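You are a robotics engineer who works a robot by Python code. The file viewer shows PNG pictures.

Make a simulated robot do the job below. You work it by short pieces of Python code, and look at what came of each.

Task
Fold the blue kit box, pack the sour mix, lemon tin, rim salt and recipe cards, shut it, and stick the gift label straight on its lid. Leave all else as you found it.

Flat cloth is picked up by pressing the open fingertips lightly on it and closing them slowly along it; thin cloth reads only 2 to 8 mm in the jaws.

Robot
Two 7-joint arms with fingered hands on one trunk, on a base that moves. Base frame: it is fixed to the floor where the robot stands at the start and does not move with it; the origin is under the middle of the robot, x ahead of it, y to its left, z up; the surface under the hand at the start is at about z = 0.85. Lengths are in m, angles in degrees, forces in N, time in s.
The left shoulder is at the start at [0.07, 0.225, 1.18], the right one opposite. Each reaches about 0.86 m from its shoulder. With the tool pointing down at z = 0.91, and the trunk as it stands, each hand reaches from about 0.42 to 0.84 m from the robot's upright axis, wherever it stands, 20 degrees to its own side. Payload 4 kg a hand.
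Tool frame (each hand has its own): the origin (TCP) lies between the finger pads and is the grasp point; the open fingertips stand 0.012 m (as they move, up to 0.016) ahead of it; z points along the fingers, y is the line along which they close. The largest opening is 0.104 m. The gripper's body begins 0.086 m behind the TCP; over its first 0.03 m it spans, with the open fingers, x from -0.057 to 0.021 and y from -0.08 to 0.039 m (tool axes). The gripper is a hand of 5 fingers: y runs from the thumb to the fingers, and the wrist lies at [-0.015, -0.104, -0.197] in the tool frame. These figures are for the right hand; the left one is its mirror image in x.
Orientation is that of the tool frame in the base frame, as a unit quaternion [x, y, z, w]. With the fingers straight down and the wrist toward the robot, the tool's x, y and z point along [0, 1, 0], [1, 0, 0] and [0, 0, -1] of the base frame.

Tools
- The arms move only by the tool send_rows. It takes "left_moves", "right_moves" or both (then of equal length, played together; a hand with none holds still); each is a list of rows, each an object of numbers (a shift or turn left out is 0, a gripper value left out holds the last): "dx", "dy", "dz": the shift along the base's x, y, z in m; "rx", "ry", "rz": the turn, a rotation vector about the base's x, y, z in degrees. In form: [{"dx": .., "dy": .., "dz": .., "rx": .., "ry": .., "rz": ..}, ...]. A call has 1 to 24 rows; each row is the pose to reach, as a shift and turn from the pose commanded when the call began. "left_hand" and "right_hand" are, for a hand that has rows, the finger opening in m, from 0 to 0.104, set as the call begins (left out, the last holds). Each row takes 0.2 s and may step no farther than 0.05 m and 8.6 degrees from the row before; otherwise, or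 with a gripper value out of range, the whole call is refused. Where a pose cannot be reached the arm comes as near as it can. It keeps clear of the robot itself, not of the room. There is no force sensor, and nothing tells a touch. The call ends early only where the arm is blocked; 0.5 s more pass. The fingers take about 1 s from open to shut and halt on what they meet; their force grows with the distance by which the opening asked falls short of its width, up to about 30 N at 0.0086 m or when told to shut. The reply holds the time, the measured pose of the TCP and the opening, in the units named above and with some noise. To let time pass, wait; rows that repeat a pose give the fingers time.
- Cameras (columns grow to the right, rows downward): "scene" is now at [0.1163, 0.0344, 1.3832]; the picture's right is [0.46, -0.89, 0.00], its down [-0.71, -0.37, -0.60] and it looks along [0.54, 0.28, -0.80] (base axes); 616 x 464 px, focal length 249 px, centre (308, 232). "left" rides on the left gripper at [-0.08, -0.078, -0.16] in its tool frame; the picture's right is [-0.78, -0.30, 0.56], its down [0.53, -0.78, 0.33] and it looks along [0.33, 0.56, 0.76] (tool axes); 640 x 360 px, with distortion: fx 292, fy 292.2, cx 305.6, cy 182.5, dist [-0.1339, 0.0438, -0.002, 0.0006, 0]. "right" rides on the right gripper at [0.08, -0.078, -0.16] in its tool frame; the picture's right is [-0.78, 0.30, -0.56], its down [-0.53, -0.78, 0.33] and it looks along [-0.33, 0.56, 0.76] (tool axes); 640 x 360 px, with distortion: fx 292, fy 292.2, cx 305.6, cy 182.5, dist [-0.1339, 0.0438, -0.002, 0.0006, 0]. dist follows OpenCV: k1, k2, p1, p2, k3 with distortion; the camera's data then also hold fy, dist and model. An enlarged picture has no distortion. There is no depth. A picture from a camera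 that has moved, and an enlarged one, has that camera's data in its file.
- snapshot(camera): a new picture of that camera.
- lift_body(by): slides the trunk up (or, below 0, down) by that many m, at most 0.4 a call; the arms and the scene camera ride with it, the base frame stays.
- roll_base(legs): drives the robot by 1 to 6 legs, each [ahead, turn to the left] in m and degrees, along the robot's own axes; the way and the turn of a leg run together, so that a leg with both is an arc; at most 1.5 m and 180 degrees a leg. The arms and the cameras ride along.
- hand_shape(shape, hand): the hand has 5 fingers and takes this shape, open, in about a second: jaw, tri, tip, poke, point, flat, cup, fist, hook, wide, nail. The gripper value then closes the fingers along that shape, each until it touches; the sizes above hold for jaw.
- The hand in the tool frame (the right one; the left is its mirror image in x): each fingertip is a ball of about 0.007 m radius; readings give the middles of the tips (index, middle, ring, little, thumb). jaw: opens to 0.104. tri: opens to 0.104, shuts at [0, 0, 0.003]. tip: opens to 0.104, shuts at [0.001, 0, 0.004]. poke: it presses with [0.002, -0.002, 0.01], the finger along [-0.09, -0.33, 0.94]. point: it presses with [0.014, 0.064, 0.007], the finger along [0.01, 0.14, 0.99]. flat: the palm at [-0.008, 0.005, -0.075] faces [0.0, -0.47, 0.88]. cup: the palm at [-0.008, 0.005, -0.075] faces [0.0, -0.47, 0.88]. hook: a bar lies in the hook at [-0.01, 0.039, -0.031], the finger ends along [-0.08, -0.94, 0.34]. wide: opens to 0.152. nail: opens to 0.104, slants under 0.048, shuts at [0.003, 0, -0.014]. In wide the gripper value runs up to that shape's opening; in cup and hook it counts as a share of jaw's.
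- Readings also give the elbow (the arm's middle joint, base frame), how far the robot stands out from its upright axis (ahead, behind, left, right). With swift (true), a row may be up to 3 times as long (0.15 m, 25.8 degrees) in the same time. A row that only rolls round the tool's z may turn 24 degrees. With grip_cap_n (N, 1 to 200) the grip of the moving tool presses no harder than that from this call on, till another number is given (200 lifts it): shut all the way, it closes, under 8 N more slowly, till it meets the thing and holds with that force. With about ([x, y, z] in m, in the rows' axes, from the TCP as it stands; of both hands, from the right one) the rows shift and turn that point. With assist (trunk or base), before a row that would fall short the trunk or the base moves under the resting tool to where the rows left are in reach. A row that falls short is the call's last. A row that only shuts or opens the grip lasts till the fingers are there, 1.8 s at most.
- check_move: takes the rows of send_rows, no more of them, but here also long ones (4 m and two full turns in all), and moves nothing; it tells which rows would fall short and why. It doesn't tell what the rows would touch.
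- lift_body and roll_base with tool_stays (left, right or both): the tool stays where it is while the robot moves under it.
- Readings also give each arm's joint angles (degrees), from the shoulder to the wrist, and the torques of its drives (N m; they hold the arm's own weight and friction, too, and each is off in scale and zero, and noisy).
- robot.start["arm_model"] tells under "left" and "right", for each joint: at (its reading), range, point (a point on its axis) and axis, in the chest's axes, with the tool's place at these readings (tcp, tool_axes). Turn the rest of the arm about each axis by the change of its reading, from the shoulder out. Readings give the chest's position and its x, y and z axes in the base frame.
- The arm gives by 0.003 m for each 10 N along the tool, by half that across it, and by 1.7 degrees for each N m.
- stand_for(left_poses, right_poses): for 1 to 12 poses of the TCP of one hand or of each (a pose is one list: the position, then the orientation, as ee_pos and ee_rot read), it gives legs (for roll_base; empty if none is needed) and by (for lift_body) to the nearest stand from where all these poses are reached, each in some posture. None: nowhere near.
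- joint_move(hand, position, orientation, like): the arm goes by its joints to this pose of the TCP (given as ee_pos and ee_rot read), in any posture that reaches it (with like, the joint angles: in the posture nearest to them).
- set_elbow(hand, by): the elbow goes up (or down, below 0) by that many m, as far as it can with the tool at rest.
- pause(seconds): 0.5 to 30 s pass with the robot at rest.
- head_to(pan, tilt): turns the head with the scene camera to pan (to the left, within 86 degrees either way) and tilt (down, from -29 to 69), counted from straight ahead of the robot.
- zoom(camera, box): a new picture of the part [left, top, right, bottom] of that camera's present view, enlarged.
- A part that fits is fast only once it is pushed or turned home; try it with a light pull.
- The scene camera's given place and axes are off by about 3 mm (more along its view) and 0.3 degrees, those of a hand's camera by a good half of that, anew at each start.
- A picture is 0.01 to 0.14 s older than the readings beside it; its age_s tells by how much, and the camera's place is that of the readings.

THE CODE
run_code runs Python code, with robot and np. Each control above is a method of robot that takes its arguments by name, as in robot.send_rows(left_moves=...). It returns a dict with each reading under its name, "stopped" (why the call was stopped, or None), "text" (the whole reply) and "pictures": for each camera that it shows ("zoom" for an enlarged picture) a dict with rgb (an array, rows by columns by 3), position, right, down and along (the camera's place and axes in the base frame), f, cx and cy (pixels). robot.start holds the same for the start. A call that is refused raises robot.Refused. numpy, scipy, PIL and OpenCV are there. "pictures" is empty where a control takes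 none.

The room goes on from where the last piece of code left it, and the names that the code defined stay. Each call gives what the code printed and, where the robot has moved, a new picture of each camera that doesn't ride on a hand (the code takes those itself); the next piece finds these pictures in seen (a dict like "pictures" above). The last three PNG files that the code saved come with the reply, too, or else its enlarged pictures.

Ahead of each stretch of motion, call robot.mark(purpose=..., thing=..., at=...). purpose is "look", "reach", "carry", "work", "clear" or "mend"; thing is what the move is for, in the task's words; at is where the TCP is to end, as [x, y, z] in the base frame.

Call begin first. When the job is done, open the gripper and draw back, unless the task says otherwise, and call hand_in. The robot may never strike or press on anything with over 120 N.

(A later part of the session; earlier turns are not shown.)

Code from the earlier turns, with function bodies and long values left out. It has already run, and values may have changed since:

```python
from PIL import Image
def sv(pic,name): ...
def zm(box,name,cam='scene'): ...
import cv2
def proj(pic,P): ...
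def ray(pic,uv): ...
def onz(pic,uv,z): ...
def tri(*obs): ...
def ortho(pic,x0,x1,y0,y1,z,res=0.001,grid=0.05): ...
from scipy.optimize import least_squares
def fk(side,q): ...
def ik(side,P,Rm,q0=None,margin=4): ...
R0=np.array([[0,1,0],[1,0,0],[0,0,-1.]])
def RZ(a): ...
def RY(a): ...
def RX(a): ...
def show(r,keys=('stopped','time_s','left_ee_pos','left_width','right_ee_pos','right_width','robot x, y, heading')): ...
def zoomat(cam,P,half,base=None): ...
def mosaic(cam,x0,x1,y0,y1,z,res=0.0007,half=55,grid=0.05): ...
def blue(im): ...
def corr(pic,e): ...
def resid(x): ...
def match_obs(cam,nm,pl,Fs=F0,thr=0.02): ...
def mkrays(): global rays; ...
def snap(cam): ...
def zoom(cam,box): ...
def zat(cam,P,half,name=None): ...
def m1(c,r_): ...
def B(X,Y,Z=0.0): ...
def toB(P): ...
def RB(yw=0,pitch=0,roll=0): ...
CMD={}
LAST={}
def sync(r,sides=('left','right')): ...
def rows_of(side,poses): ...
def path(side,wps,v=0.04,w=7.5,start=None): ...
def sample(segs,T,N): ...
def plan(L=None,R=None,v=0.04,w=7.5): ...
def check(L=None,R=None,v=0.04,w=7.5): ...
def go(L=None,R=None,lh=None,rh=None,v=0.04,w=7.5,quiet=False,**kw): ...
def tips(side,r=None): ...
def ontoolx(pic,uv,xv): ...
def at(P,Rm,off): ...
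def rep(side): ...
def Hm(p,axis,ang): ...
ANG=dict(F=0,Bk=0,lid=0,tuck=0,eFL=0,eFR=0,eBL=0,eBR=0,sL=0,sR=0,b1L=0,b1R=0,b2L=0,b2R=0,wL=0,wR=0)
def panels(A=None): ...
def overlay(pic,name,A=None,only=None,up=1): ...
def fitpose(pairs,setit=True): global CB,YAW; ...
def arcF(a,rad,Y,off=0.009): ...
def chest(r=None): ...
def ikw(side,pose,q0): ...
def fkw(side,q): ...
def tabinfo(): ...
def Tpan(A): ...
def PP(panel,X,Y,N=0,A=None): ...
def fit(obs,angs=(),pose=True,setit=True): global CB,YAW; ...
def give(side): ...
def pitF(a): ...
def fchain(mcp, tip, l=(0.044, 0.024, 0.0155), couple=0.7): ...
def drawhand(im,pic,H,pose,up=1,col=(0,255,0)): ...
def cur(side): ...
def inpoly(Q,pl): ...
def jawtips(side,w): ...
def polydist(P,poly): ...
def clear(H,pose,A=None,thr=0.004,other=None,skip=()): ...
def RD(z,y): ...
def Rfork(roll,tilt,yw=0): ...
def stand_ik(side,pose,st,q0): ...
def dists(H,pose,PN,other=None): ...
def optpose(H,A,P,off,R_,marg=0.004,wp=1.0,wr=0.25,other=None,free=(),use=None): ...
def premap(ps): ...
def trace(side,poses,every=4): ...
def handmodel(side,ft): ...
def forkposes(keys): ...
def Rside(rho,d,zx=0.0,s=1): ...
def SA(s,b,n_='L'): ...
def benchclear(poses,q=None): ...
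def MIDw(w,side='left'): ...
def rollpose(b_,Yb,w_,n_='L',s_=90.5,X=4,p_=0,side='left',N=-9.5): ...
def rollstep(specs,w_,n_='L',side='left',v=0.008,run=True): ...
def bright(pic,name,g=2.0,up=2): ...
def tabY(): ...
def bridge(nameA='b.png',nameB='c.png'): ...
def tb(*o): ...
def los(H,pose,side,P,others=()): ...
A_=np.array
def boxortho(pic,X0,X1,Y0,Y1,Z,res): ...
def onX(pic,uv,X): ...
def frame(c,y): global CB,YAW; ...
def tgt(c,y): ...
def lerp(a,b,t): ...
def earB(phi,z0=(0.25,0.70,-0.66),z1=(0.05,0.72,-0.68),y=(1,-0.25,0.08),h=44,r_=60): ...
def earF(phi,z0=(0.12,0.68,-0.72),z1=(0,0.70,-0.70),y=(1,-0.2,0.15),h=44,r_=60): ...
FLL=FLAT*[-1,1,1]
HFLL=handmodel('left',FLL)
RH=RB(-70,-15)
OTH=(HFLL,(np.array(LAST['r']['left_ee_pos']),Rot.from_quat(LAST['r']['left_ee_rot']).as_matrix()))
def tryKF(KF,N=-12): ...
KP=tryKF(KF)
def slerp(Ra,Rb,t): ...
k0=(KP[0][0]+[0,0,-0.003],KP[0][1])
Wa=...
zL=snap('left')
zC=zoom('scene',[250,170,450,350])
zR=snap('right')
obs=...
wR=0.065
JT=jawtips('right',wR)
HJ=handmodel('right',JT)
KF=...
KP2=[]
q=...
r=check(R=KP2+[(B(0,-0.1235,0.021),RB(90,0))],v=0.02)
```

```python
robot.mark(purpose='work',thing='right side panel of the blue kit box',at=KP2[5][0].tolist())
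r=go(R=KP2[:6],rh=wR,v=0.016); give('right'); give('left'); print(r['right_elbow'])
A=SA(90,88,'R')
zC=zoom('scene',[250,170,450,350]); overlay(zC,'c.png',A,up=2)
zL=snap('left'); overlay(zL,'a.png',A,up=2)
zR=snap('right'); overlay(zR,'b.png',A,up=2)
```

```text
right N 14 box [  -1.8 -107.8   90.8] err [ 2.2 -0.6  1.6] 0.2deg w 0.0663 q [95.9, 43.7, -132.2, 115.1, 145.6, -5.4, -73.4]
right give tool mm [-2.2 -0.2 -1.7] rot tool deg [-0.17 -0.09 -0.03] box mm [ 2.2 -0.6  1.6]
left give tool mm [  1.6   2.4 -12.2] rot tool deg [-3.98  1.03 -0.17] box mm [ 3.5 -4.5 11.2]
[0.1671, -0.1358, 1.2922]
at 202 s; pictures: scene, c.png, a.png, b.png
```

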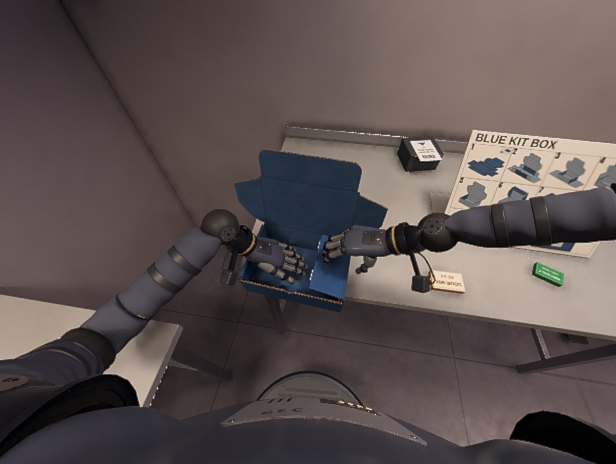

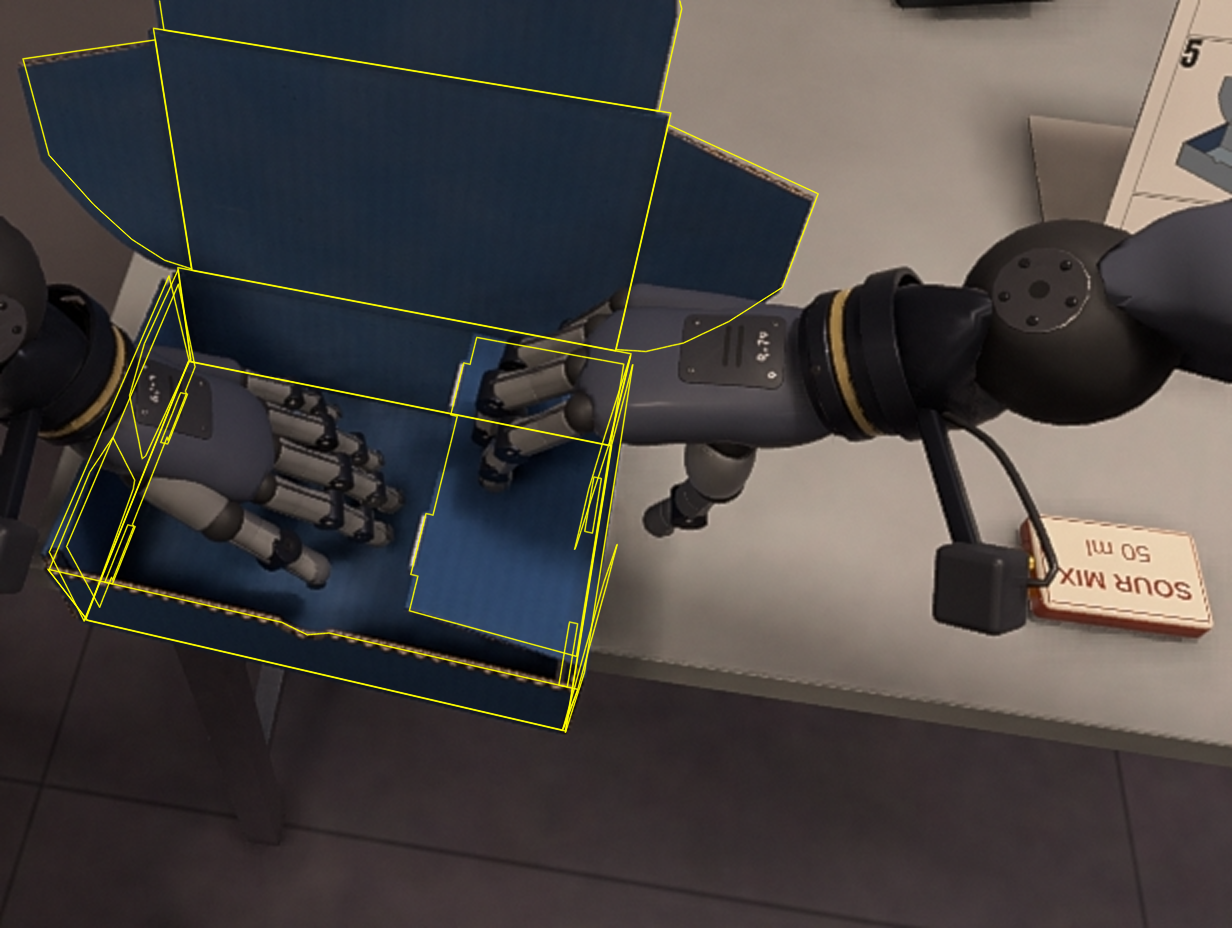

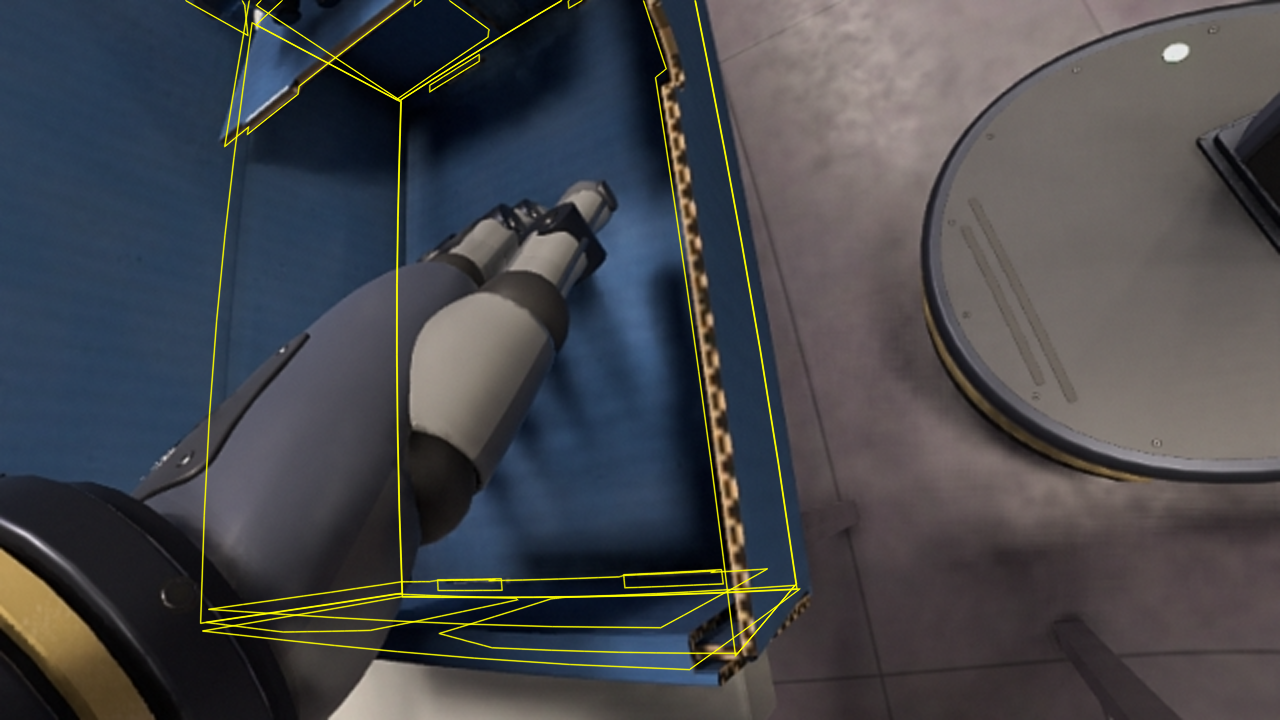

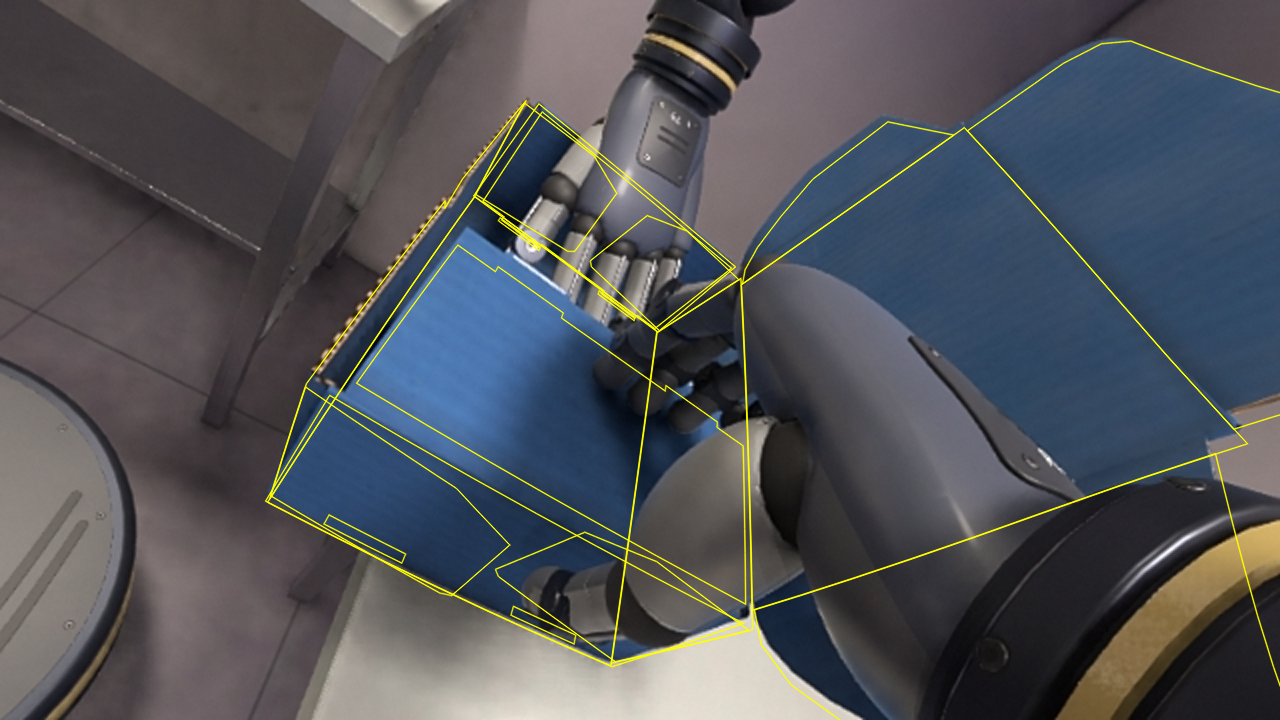

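```python
KF=[(90.5,108,-10,-266,180,82,0),(90.5,128,-10,-270,180,88,0),(90.5,146,-10,-275,180,90,0),(90.5,164,-10,-279,180,90,0)]
KP3=[at(PP('iR',X,Yb,-9,SA(s,b,'R')),Rside(rho,d,zx,-1),JT[0]) for s,b,X,Yb,rho,d,zx in KF]
print([np.round(toB(p[0])*1000) for p in KP3])
robot.mark(purpose='work',thing='right side panel of the blue kit box',at=B(-0.004,-0.124,0.023).tolist())
r=go(R=KP3,v=0.012); give('right'); give('left'); print(r['right_elbow'])
A=SA(90,164,'R')
zC=zoom('scene',[290,225,390,325]); overlay(zC,'c.png',A,up=2)
zR=snap('right'); overlay(zR,'b.png',A,up=2)
```

```text
[array([  -4., -104.,   74.]), array([  -4., -106.,   57.]), array([  -4., -114.,   39.]), array([  -4., -130.,   23.])]
right N 7 box [  -2.7 -130.    23.4] err [ 1.3 -0.1  0.6] 0.3deg w 0.0663 q [64.2, 46.9, -97.0, 110.6, 75.5, -37.1, -19.0]
right give tool mm [-1.3 -0.1 -0.6] rot tool deg [-0.23  0.11  0.11] box mm [ 1.3 -0.1  0.6]
left give tool mm [  1.9   2.2 -12.1] rot tool deg [-4.1   1.   -0.17] box mm [ 3.7 -4.2 11.1]
[0.1344, -0.148, 1.171]
at 205 s; pictures: scene, c.png, b.png
```

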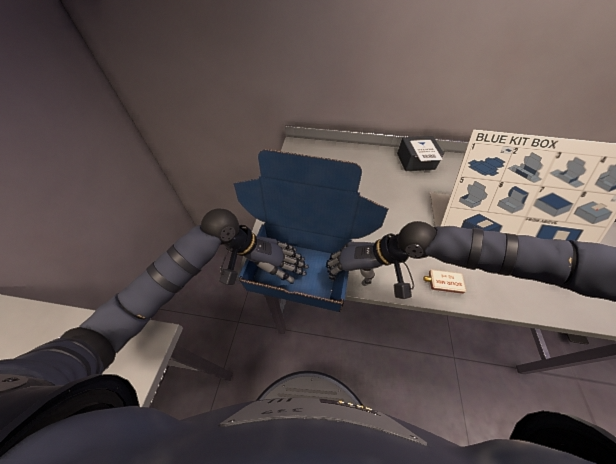

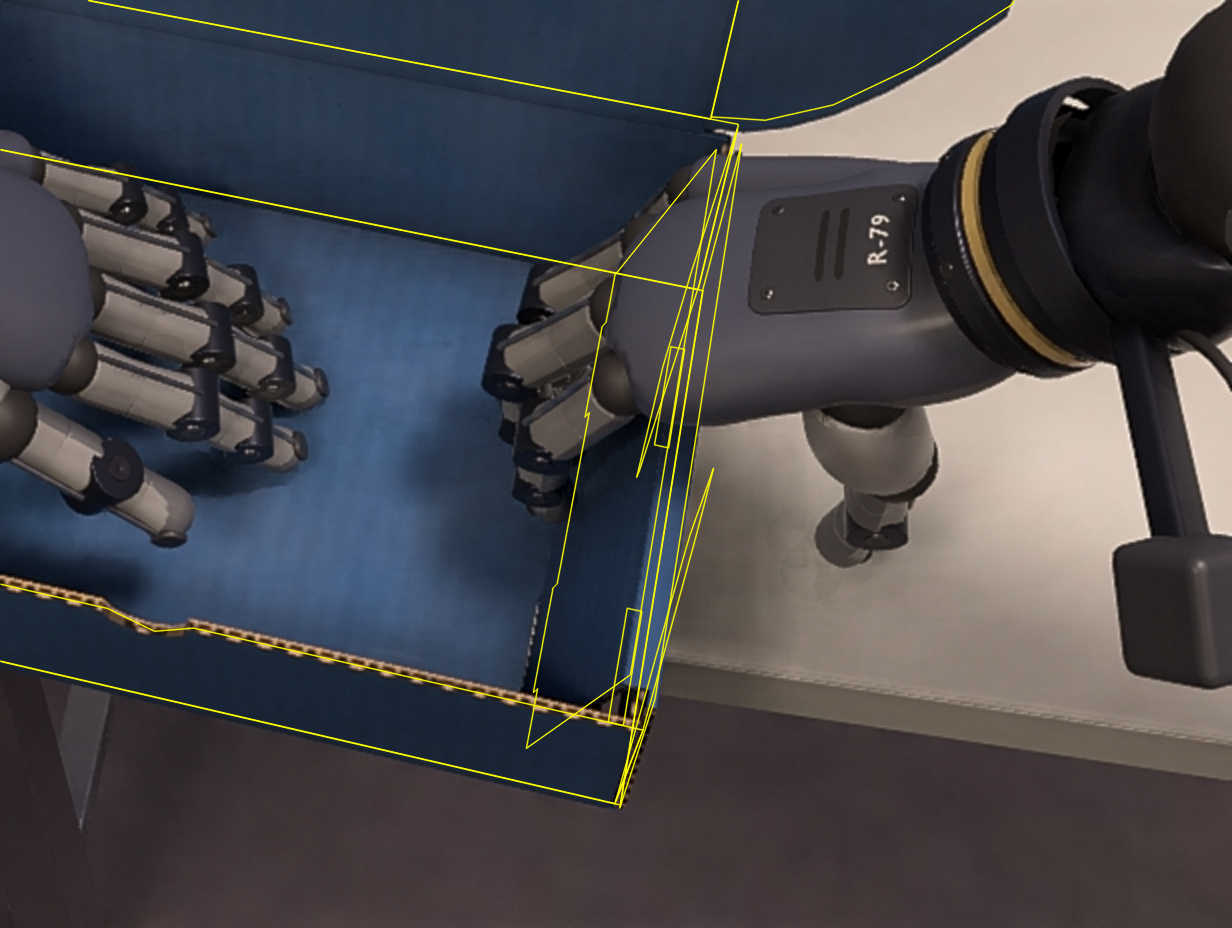

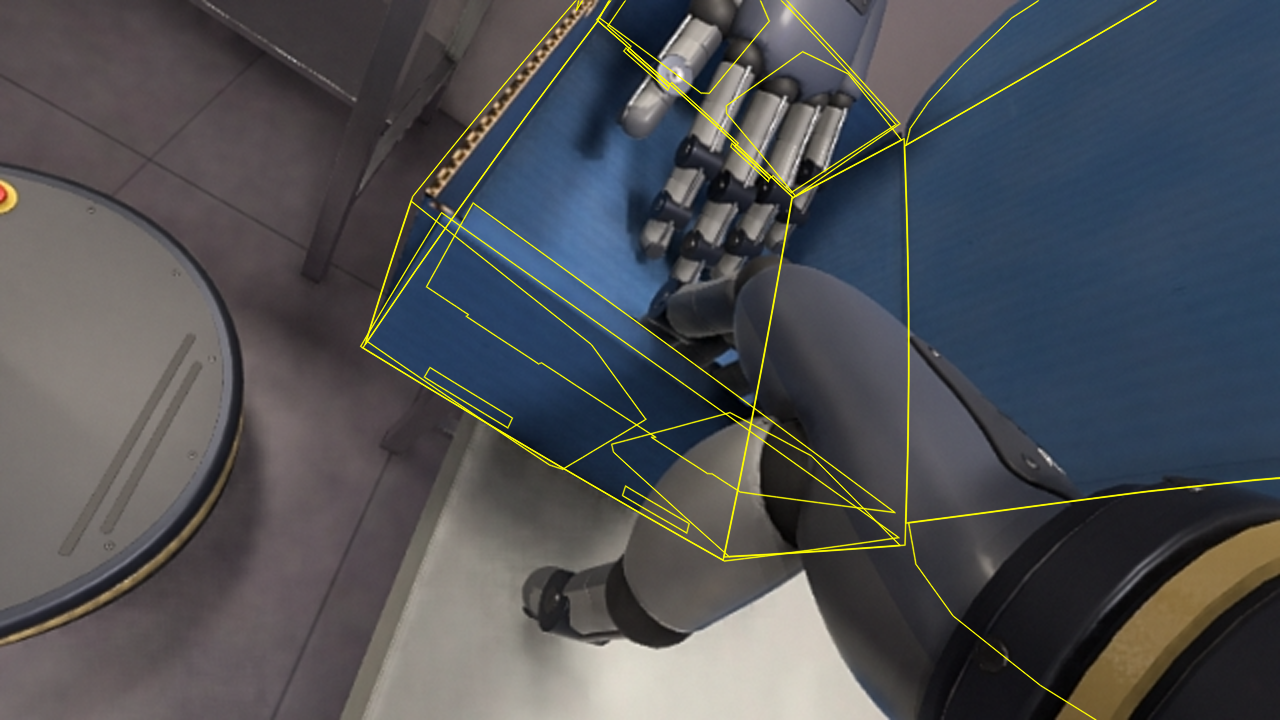

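```python
pS=(B(-0.004,-0.1245,0.0225),RB(90,0))
r=go(R=[pS],rh=0.0,v=0.0008); give('right'); rep('right'); print(r['right_fingertips'])
zC=zat('scene',B(-0.02,-0.118,0.0),24); bright(zC,'c.png',2.3,2)
zL=snap('left'); bright(zL,'a.png',2,2)
```

```text
right N 7 box [  -2.5 -130.1   21.8] err [ 1.6 -5.6 -0.7] 0.2deg w 0.0136 q [64.1, 46.3, -96.9, 110.3, 75.1, -37.5, -18.6]
right give tool mm [-1.5 -5.6  0.7] rot tool deg [0.11 0.   0.11] box mm [ 1.5 -5.6 -0.7]
right tips box [[-8.7, -103.2, 18.0], [-3.7, -121.4, 21.2]] tool [[0.0063, 0.0269, 0.0037], [0.0012, 0.0087, 0.0006]] tq [12.64, -2.35, 8.66, 3.63, 0.35, 2.67, 0.13]
[[0.0063, 0.0269, 0.0037], [-0.0111, 0.0268, 0.0027], [-0.0269, 0.0273, -0.0004], [-0.0422, 0.0299, -0.0121], [0.0012, 0.0087, 0.0006]]
at 211 s; pictures: scene, c.png, a.png
```

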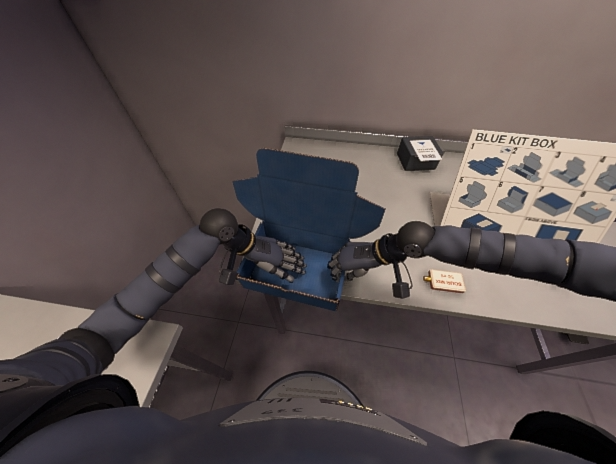

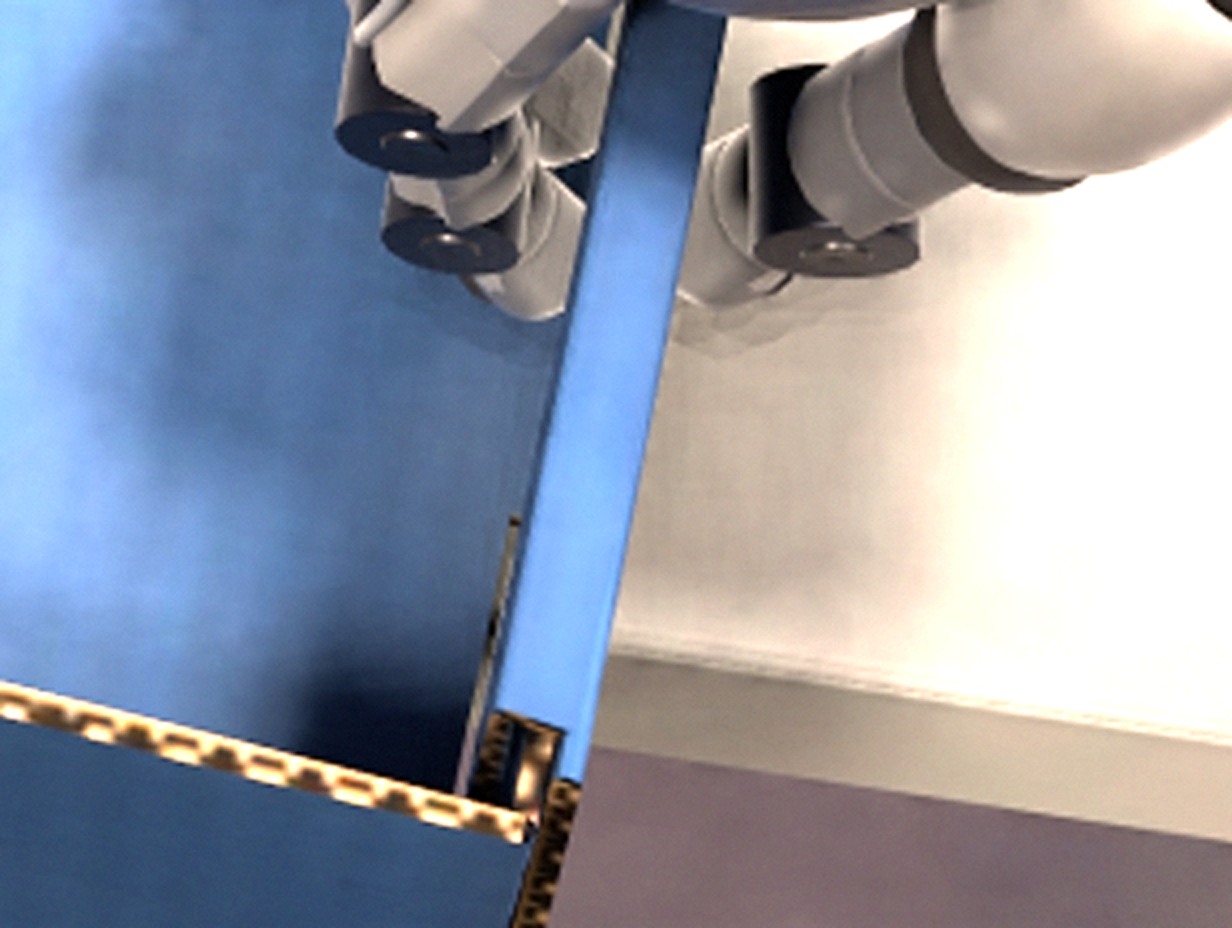

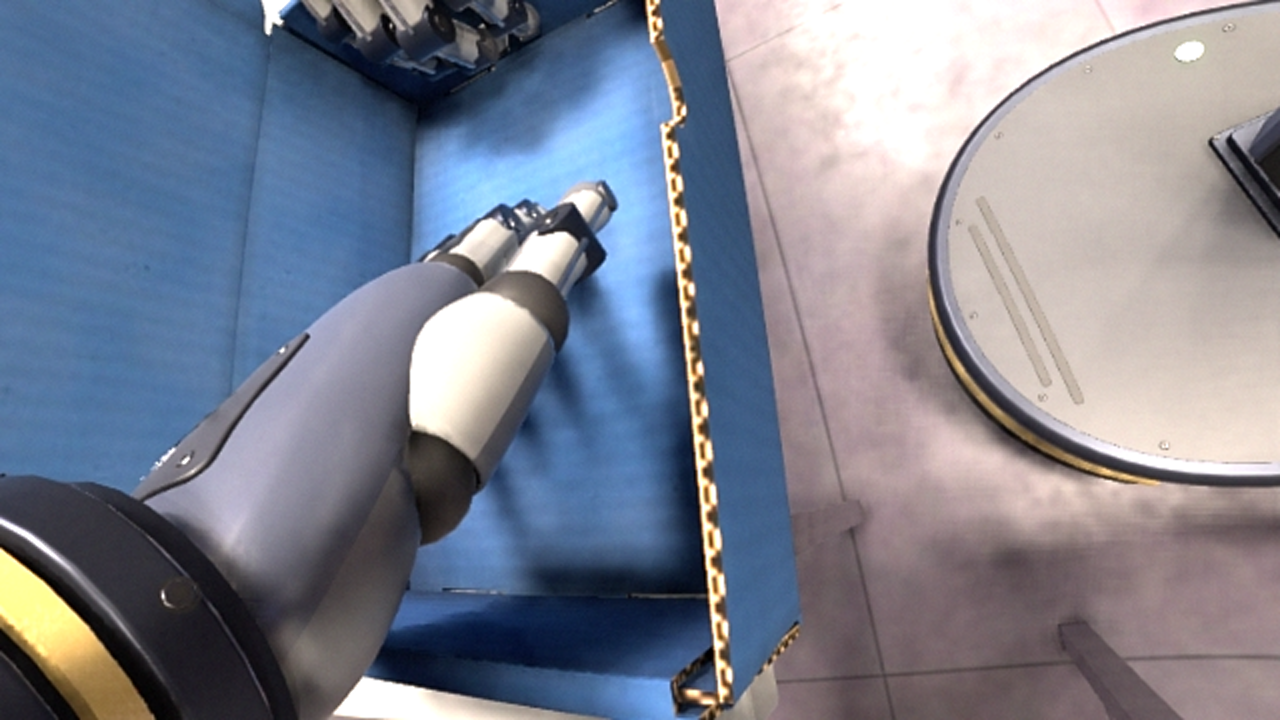

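```python
za=zoom('left',[212,25,262,58]); bright(za,'a.png',3,1)
zb=zoom('left',[275,0,325,28]); bright(zb,'b.png',3,1)
zc=zoom('left',[300,285,365,310]); bright(zc,'c.png',2,1)
```

```text
at 211 s; pictures: a.png, b.png, c.png
```

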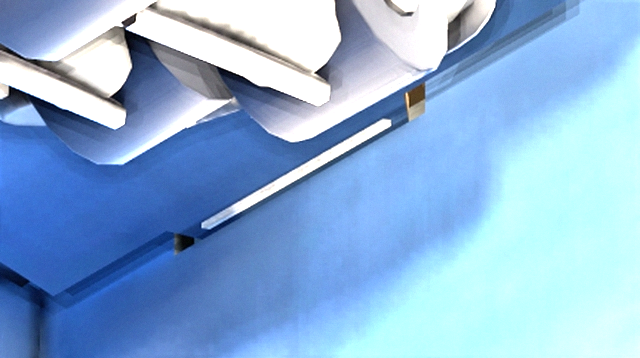

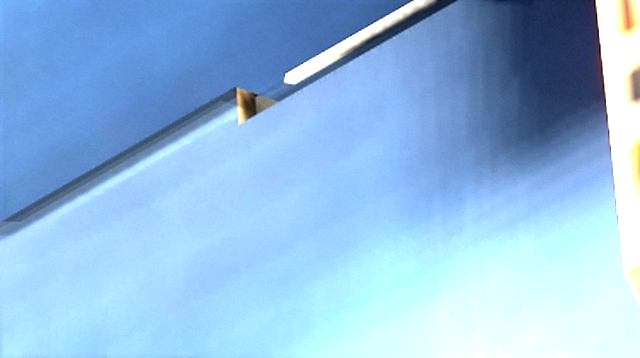

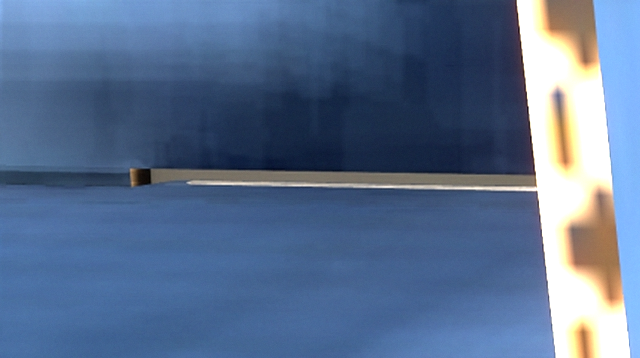

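```python
up=at(B(0.004,0.012,0.105),RB(-70,-10),FLL[1])
robot.mark(purpose='clear',thing='base of the blue kit box',at=up[0].tolist())
r=go(L=[(at(B(0.012,-0.005,0.03),RH,FLL[1])[0],RH,0.02),up],v=0.035); give('right'); rep('right')
CB=np.array([0.272,0.305,0.852]); YAW=5.0; tabinfo()
pT=(B(-0.004,-0.140,0.0232),RB(90,0)); pL=at(B(0.0,0.0,0.110),RB(-70,-10),FLL[1])
check(L=[pL],R=[pT],v=0.022)
robot.mark(purpose='carry',thing='blue kit box',at=pT[0].tolist())
r=go(L=[pL],R=[pT],v=0.02); give('right')
zC=zoom('scene',[230,125,480,320]); overlay(zC,'c.png',SA(90,180,'R'),up=2)
```

```text
left N 5 box [-43.  109.2 103.5] err [ 0.1 -0.5  0.1] 0.2deg w 0.096 q [23.5, 37.4, -26.8, 119.8, 64.6, -94.2, -31.5]
right give tool mm [-3.3 -0.6 -0.2] rot tool deg [-0.23  0.11 -0.01] box mm [ 3.3 -0.6  0.2]
right tips box [[-6.2, -97.8, 19.2], [-1.5, -115.6, 22.5]] tool [[0.0055, 0.0273, 0.0036], [0.0008, 0.0095, 0.0002]] tq [12.57, 2.34, 7.34, 2.63, 0.13, 0.56, -0.02]
table corner [-120.  242.   -2.] front pt [-120. -115.   -2.] left pt [ 55. 244.  -2.]
6 rows; every row is in reach
left fingertips at the last pose, as now bent (base frame): [[0.248, 0.304, 0.967], [0.273, 0.306, 0.961], [0.288, 0.322, 0.967], [0.301, 0.349, 0.983], [0.208, 0.323, 0.997]]
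right fingertips at the last pose, as now bent (base frame): [[0.275, 0.193, 0.872], [0.291, 0.194, 0.873], [0.308, 0.195, 0.876], [0.321, 0.196, 0.888], [0.28, 0.174, 0.876]]
left N 6 box [-45.3  98.  107.9] err [ 1.8  0.5 -0.5] 0.2deg w 0.096 q [34.2, 21.9, -36.0, 108.1, 54.3, -95.4, -24.2]
right N 6 box [  -1.6 -140.    23.7] err [2.4 0.2 0.5] 0.1deg w 0.0125 q [63.7, 50.5, -89.7, 93.1, 103.8, -45.9, -56.9]
right give tool mm [-2.4  0.  -0.5] rot tool deg [-0.    0.11  0.07] box mm [2.4 0.  0.5]
at 215 s; pictures: scene, c.png
```

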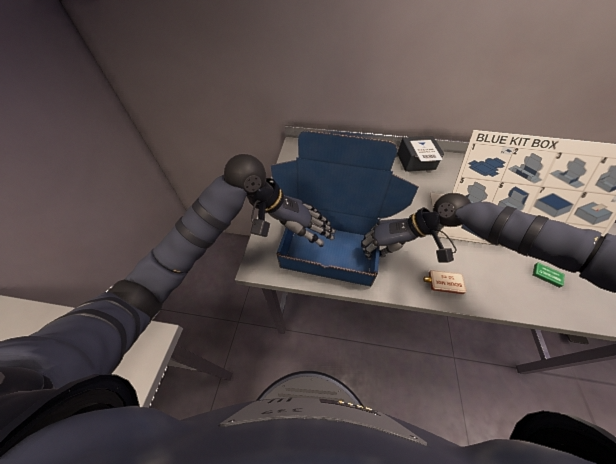

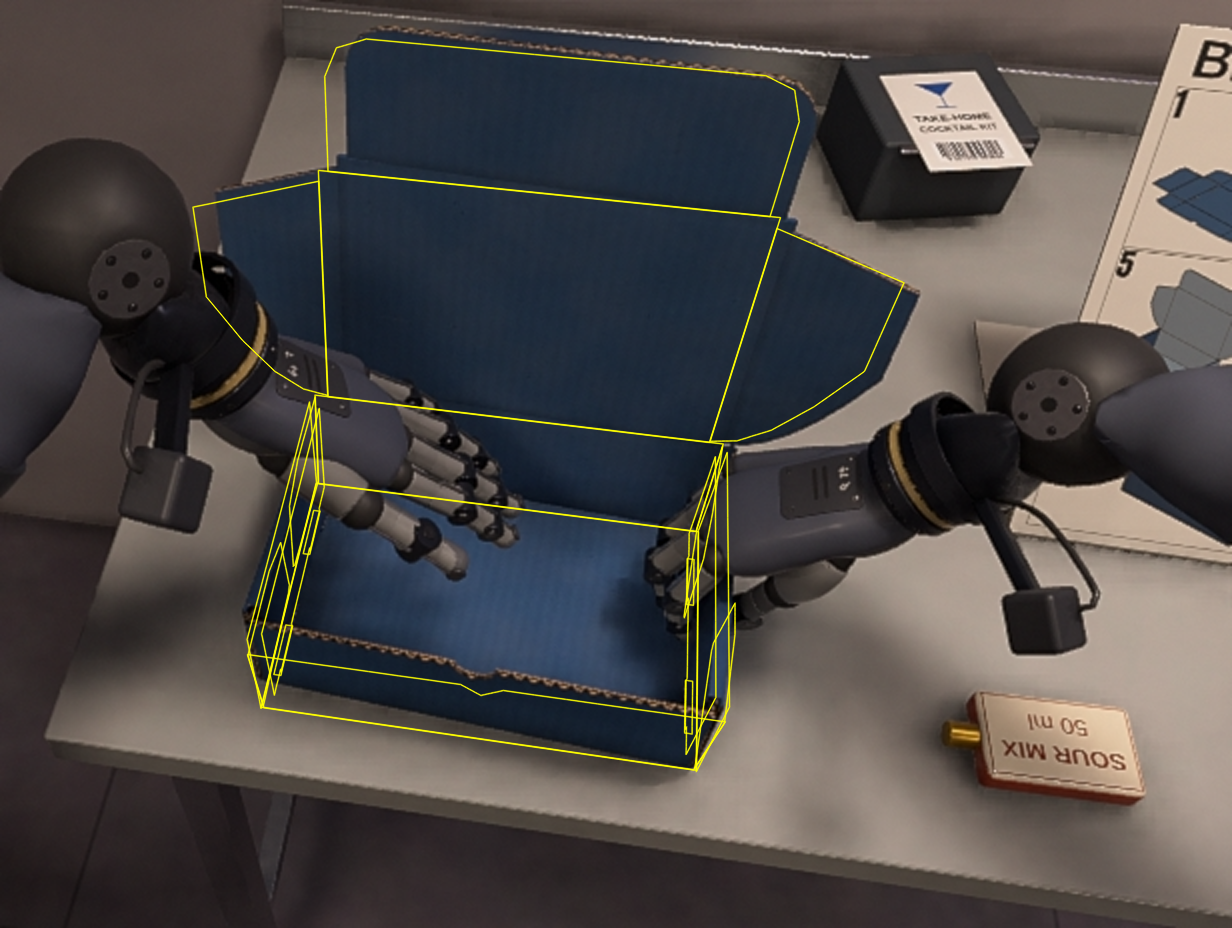

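```python
ANG.update(sR=90,b1R=88,b2R=92,eFR=90,eBR=90)
obs=[(zC,A_([797,220.])/2,'lid',(320,-115)),(zC,A_([338,154.])/2,'lid',(320,115)),(zC,A_([692,767.])/2,'sR',(-83,-124.5)),(zC,A_([260,678.])/2,'sL',(-83,124.5)),(zC,A_([249,621.])/2,'F',(-160,123)),(zC,A_([718,712.])/2,'F',(-160,-123))]
fit(obs,['lid','F'])
zb0=zat('left',B(-0.04,-0.118,0),25); bright(zb0,'b.png',3,1)
robot.mark(purpose='clear',thing='right wall of the blue kit box',at=CMD['right'][0].tolist())
r=go(R=[CMD['right']],rh=0.062); rep('right')
zb=zat('left',B(-0.04,-0.118,0),25); bright(zb,'c.png',3,1)
zL=snap('left'); overlay(zL,'a.png',up=2)
```

```text
pose [0.2827 0.304  1.4245] {'lid': np.float64(3.8), 'F': np.float64(85.5)} res [-0.4 -0.1  0.8  0.4 -1.6 -0.6  1.6  1.   0.4 -0.1 -0.7  0.2]
right N 1 box [  -3.7 -138.5   23.7] err [2.3 0.2 0.5] 0.1deg w 0.0625 q [63.7, 50.5, -89.7, 93.2, 103.7, -45.8, -56.8]
right tips box [[-12.3, -100.5, 19.7], [-1.1, -177.7, 20.8]] tool [[0.0063, 0.0385, 0.004], [-0.0002, -0.0393, 0.0029]] tq [13.66, 3.08, 6.79, 1.59, 0.42, 0.25, 0.04]
at 217 s; pictures: scene, b.png, c.png, a.png
```

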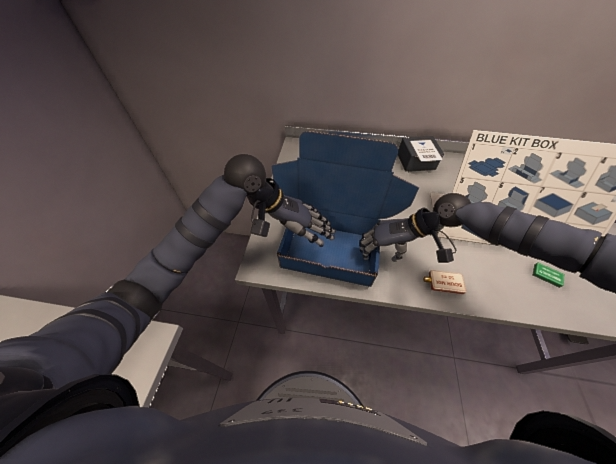

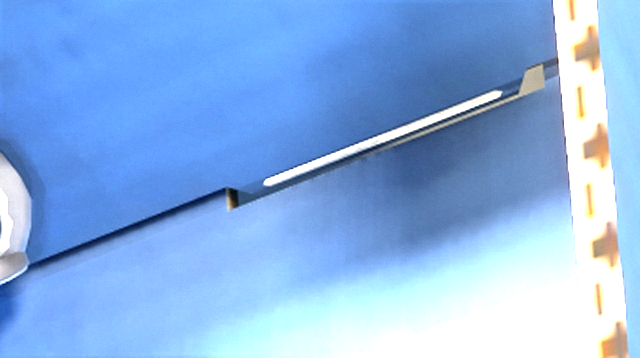

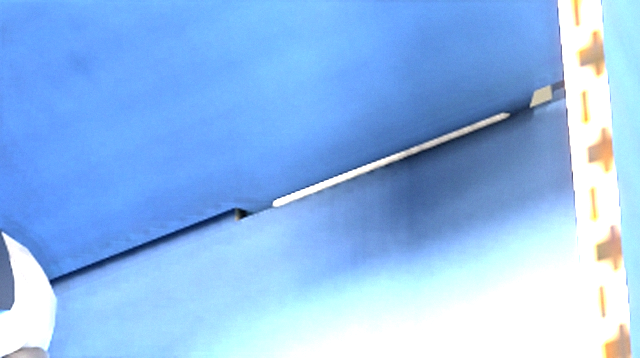

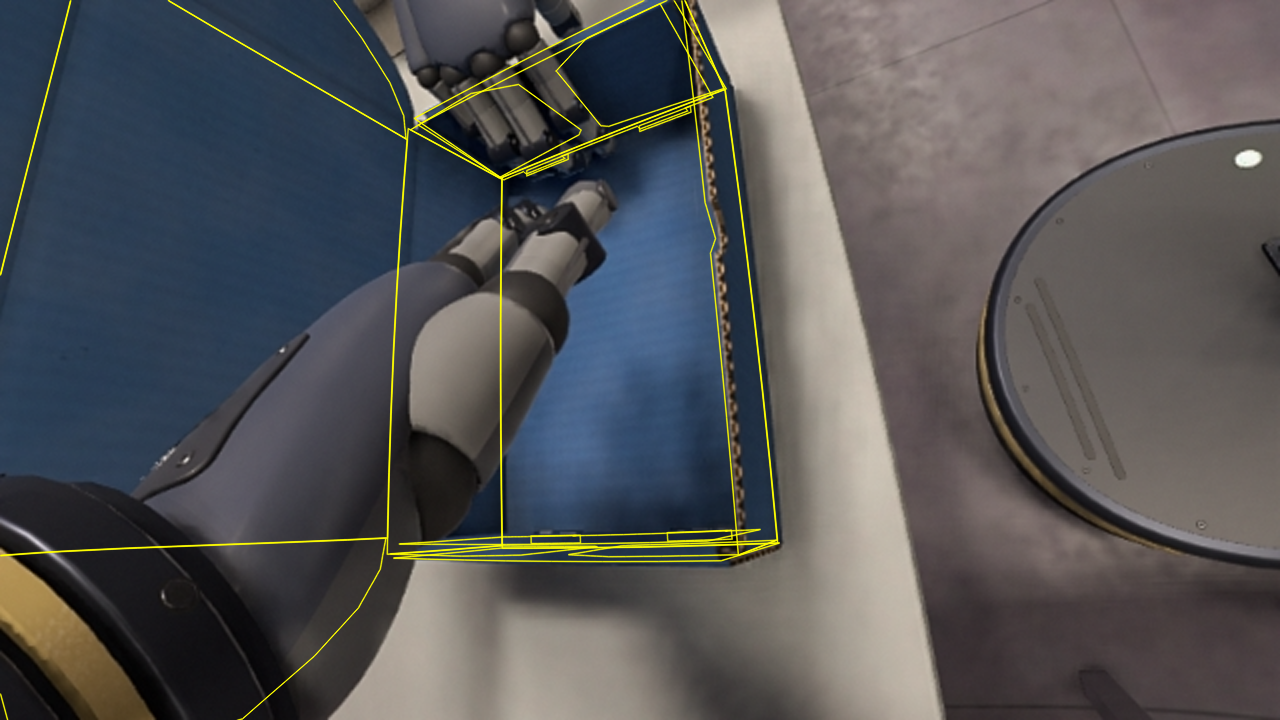

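```python
ft=np.array(LAST['r']['right_fingertips']); OFFR=(ft[0]+ft[1])/2; RR=RB(90,0)
W=[(B(-0.006,-0.140,0.097),RR),at(B(-0.002,-0.1205,0.0935),RR,OFFR)]
robot.mark(purpose='reach',thing='bridge of the right side wall',at=W[1][0].tolist())
r=go(R=W,v=0.03)
print(np.round([toB(p)*1000 for p in tips('right')],1))
zE6=zat('scene',B(-0.040,-0.122,0.078),24); bright(zE6,'b.png',2.4,1)
zD6=zat('right',B(-0.040,-0.122,0.078),90); bright(zD6,'c.png',2.4,1)
```

```text
right N 4 box [  -2.1 -158.9   98. ] err [ 1.9 -0.1  0.5] 0.2deg w 0.0623 q [70.9, 57.4, -88.0, 101.3, 104.8, -50.6, -49.4]
[[  -8.5 -120.4   94. ]
 [   8.  -120.8   94.1]
 [  25.7 -119.6   98.2]
 [  39.5 -118.8  110.3]
 [  -1.8 -198.2   95.1]]
at 218 s; pictures: scene, b.png, c.png
```

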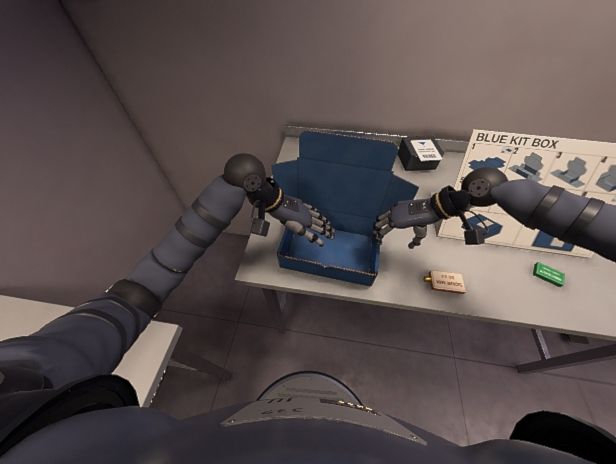

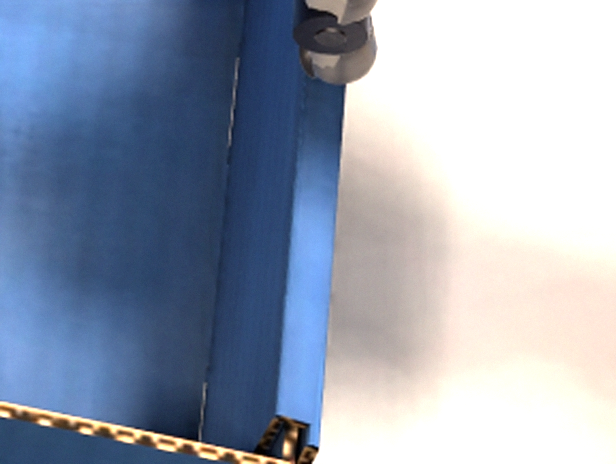

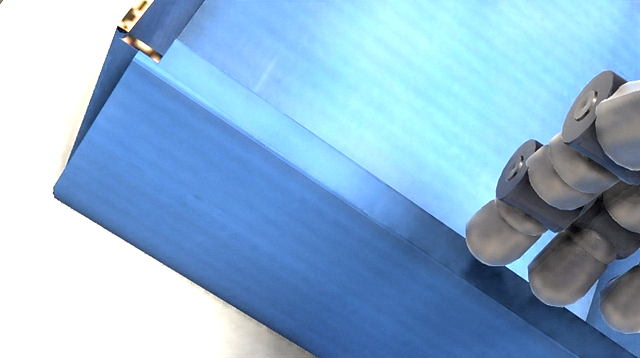

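```python
tp=tb((zE6,(338,50)),(zD6,(496,236))); inn=tb((zE6,(277,416)),(zD6,(176,40))); out=tb((zE6,(307,422)),(zD6,(159,63)))
print('tip',tp,'inner',inn,'outer',out)
uvE=onz(zE6,(303,80),0.852+inn[2]/1000); print('inner edge near tip',np.round(toB(uvE)*1000,1))
```

```text
tip [  -7.2 -122.    95.5] inner [ -82.1 -117.4   81.3] outer [ -81.9 -123.3   80.4]
inner edge near tip [  -6.8 -118.3   81.3]
at 218 s; pictures: none, as the robot has not moved
```

```python
W=[at(B(-0.002,-0.1185,0.088),RR,OFFR),at(B(-0.002,-0.1180,0.0745),RR,OFFR)]
robot.mark(purpose='work',thing='bridge of the right side wall',at=W[1][0].tolist())
r=go(R=W,v=0.007); give('right'); print(np.round([toB(p)*1000 for p in tips('right')],1))
zb2=zat('left',B(-0.04,-0.118,0),25); bright(zb2,'c.png',3,1)
zE6=zat('scene',B(-0.040,-0.122,0.078),24); bright(zE6,'b.png',2.4,1)
```

```text
right N 3 box [  -1.2 -153.2   88.2] err [2.6 3.1 9.8] 1.3deg w 0.0613 q [69.0, 56.5, -87.7, 100.1, 104.9, -48.7, -51.0]
right give tool mm [-2.7  3.1 -9.8] rot tool deg [-1.14 -0.47 -0.41] box mm [2.7 3.1 9.8]
[[  -7.3 -115.5   84.2]
 [  10.1 -117.2   86.6]
 [  26.4 -113.8   89.3]
 [  40.1 -113.3  101.5]
 [  -0.7 -192.4   84.5]]
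at 219 s; pictures: scene, c.png, b.png
```

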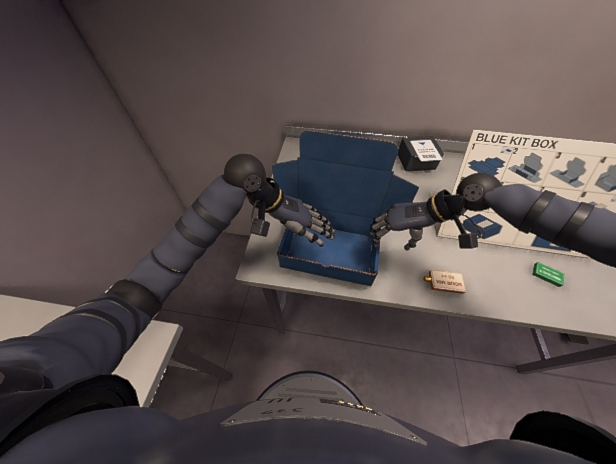

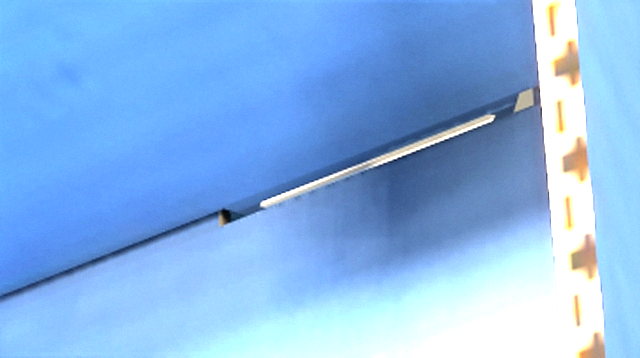

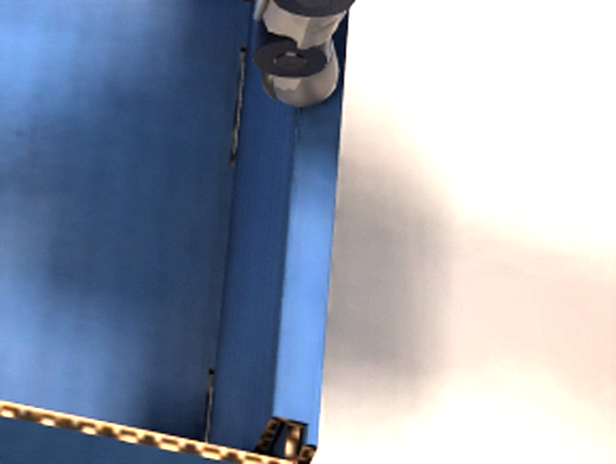

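```python
zF=zoom('scene',[415,258,475,303]); sv(zF,'a.png')
zS=zoom('scene',[520,252,580,297]); sv(zS,'b.png')
print(np.round(zF['position'],3))
```

```text
[-0.104  0.274  1.474]
at 219 s; pictures: a.png, b.png
```

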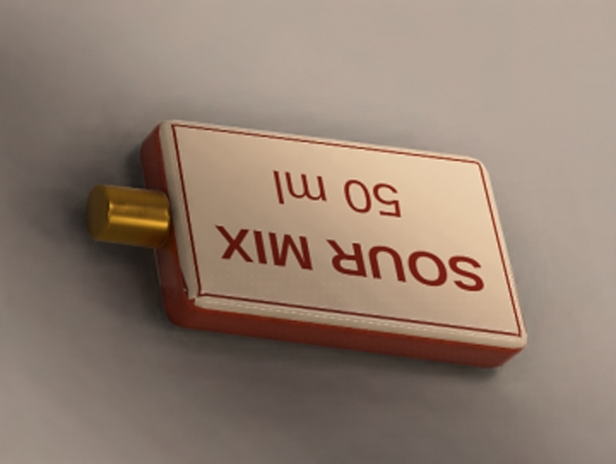

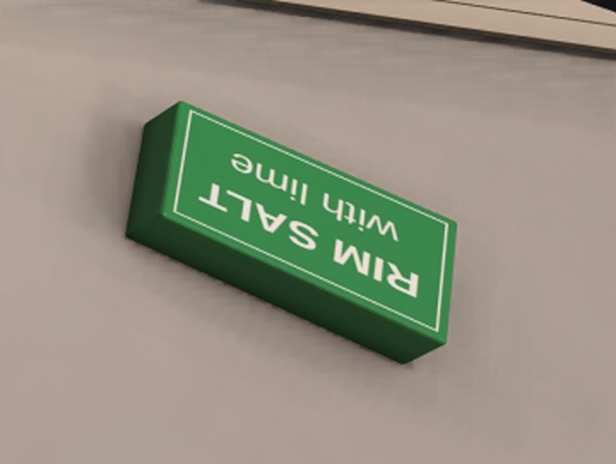

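```python
ZT=0.8497
def fitbox(obs,x0,z0=ZT):
    # obs: (pic,uv,(sx,sy,sz)); x: cx,cy,yaw,lx,ly,h
    def f(x):
        o=[]
        for pic,uv,s in obs:
            P=np.array([x[0],x[1],z0])+RZ(x[2])@[s[0]*x[3]/2,s[1]*x[4]/2,s[2]*x[5]]
            o+=list((proj(pic,P)[0][0]-np.array(uv))/pic['f']*np.linalg.norm(P-pic['position'])*1000)
        return np.array(o)
    s=least_squares(f,x0,x_scale=[.001,.001,1,.001,.001,.001]); print(np.round(s.x,4),'res',np.round(s.fun,1)); return s.x
FL=fitbox([(zF,(160,119),(1,1,1)),(zF,(487,159),(1,-1,1)),(zF,(529,349),(-1,-1,1)),(zF,(190,305),(-1,1,1)),(zF,(168,328),(-1,1,0)),(zF,(499,369),(-1,-1,0)),(zF,(139,143),(1,1,0))],[0.255,-0.015,10,0.057,0.087,0.016])
SL=fitbox([(zS,(180,100),(1,1,1)),(zS,(458,221),(1,-1,1)),(zS,(446,343),(-1,-1,1)),(zS,(162,214),(-1,1,1)),(zS,(125,236),(-1,1,0)),(zS,(404,364),(-1,-1,0)),(zS,(144,123),(1,1,0))],[0.355,-0.295,-10,0.045,0.07,0.016])
```

```text
[ 0.2607 -0.0188  5.7415  0.0529  0.0826  0.0145] res [ 0.2 -0.1 -0.8  0.1  0.3 -0.1  0.1 -0.3 -0.2 -0.3  0.5  0.5  0.   0.2]
[ 3.50600e-01 -2.89200e-01 -2.03918e+01  4.15000e-02  6.46000e-02
  1.33000e-02] res [ 0.1 -0.2 -0.3  0.1  0.2 -0.  -0.1 -0.1 -0.   0.1  0.   0.   0.1  0. ]
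at 219 s; pictures: none, as the robot has not moved
```

```python
Rf=RZ(FL[2])@R0
gF=at(np.array([FL[0],FL[1],ZT+0.0125]),Rf,[-0.004,0,0]); gF=(gF[0]+[-0.0015,0,0],Rf)
c0=CMD['right']
WR=[(c0[0]+[0,-0.003,0.034],c0[1],0.02),(np.array([0.262,0.04,0.965]),RZ(40)@R0),(gF[0]+[0,0,0.045],Rf)]
restL=(np.array([0.10,0.475,1.01]),RZ(-15)@R0)
WL=[(CMD['left'][0]+[-0.03,0.02,0.03],CMD['left'][1]),restL]
H1=handmodel('right',jawtips('right',0.075))
for p in plan(None,WR,v=0.01,w=3)['right'][3:]:
    c=clear(H1,p,{},0.01)
    if c: print(np.round(toB(p[0])*1000),c)
for p in plan(WL,None,v=0.01,w=3)['left']:
    c=clear(HFLL,p,{},0.01)
    if c: print('L',np.round(toB(p[0])*1000),c)
check(L=WL,R=WR); trace('left',WL,1); trace('right',WR,1)
robot.mark(purpose='reach',thing='sour mix',at=gF[0].tolist())
r=go(L=WL,R=WR,rh=0.074)
zR=zat('right',[FL[0],FL[1],ZT+0.0145],130)
def drawbox(pic,x,name,z0=ZT):
    im=np.ascontiguousarray(np.asarray(pic['rgb']).astype(np.uint8)).copy()
    for sz in (0,1):
        P=[np.array([x[0],x[1],z0])+RZ(x[2])@[sx*x[3]/2,sy*x[4]/2,sz*x[5]] for sx,sy in((1,1),(1,-1),(-1,-1),(-1,1))]
        uv,_=proj(pic,P); cv2.polylines(im,[np.round(uv*8).astype(np.int32)],True,(255,255,0),1,cv2.LINE_AA,3)
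    Image.fromarray(im).save(name)
drawbox(zR,FL,'a.png')
```

```text
14 rows; left hand would fall short: row 13, 14 (row 13: joint 4 at its end (1 is at the shoulder); short by 0.01 m and 4.0 degrees; the last pose is in reach with the trunk moved by 0.1 m; with assist the robot looks for a place from which the rows are in reach)
left fingertips at the last pose, as now bent (base frame): [[0.19, 0.439, 1.034], [0.206, 0.458, 1.029], [0.203, 0.481, 1.034], [0.188, 0.509, 1.046], [0.146, 0.422, 1.057]]
right fingertips at the last pose, as now bent (base frame): [[0.297, -0.005, 0.904], [0.297, -0.022, 0.905], [0.302, -0.039, 0.908], [0.305, -0.052, 0.92], [0.222, -0.01
0 [  33.   26.  -32.  116.   59. -100.  -21.] 0.0
1 [ 14.  38. -17. 140.  44. -98.  22.] 3.4
0 [ 72.  58. -87. 102. 105. -52. -48.] 0.0
1 [ 63.  81. -84. 124.  61. -40.  22.] 0.0
2 [ 51.  81. -85. 125.  26. -50.  74.] 0.0
left N 14 box [-161.9  166.3  155. ] err [16.8 -8.8 -3. ] 8.5deg w 0.096 q [10.2, 34.3, -16.8, 143.9, 39.5, -97.6, 14.2]
right N 14 box [ -30.4 -307.4   67.3] err [ 1.2 10.7 12.1] 6.8deg w 0.074 q [57.3, 81.7, -89.3, 125.3, 29.7, -45.7, 66.7]
at 222 s; pictures: scene, a.png
```

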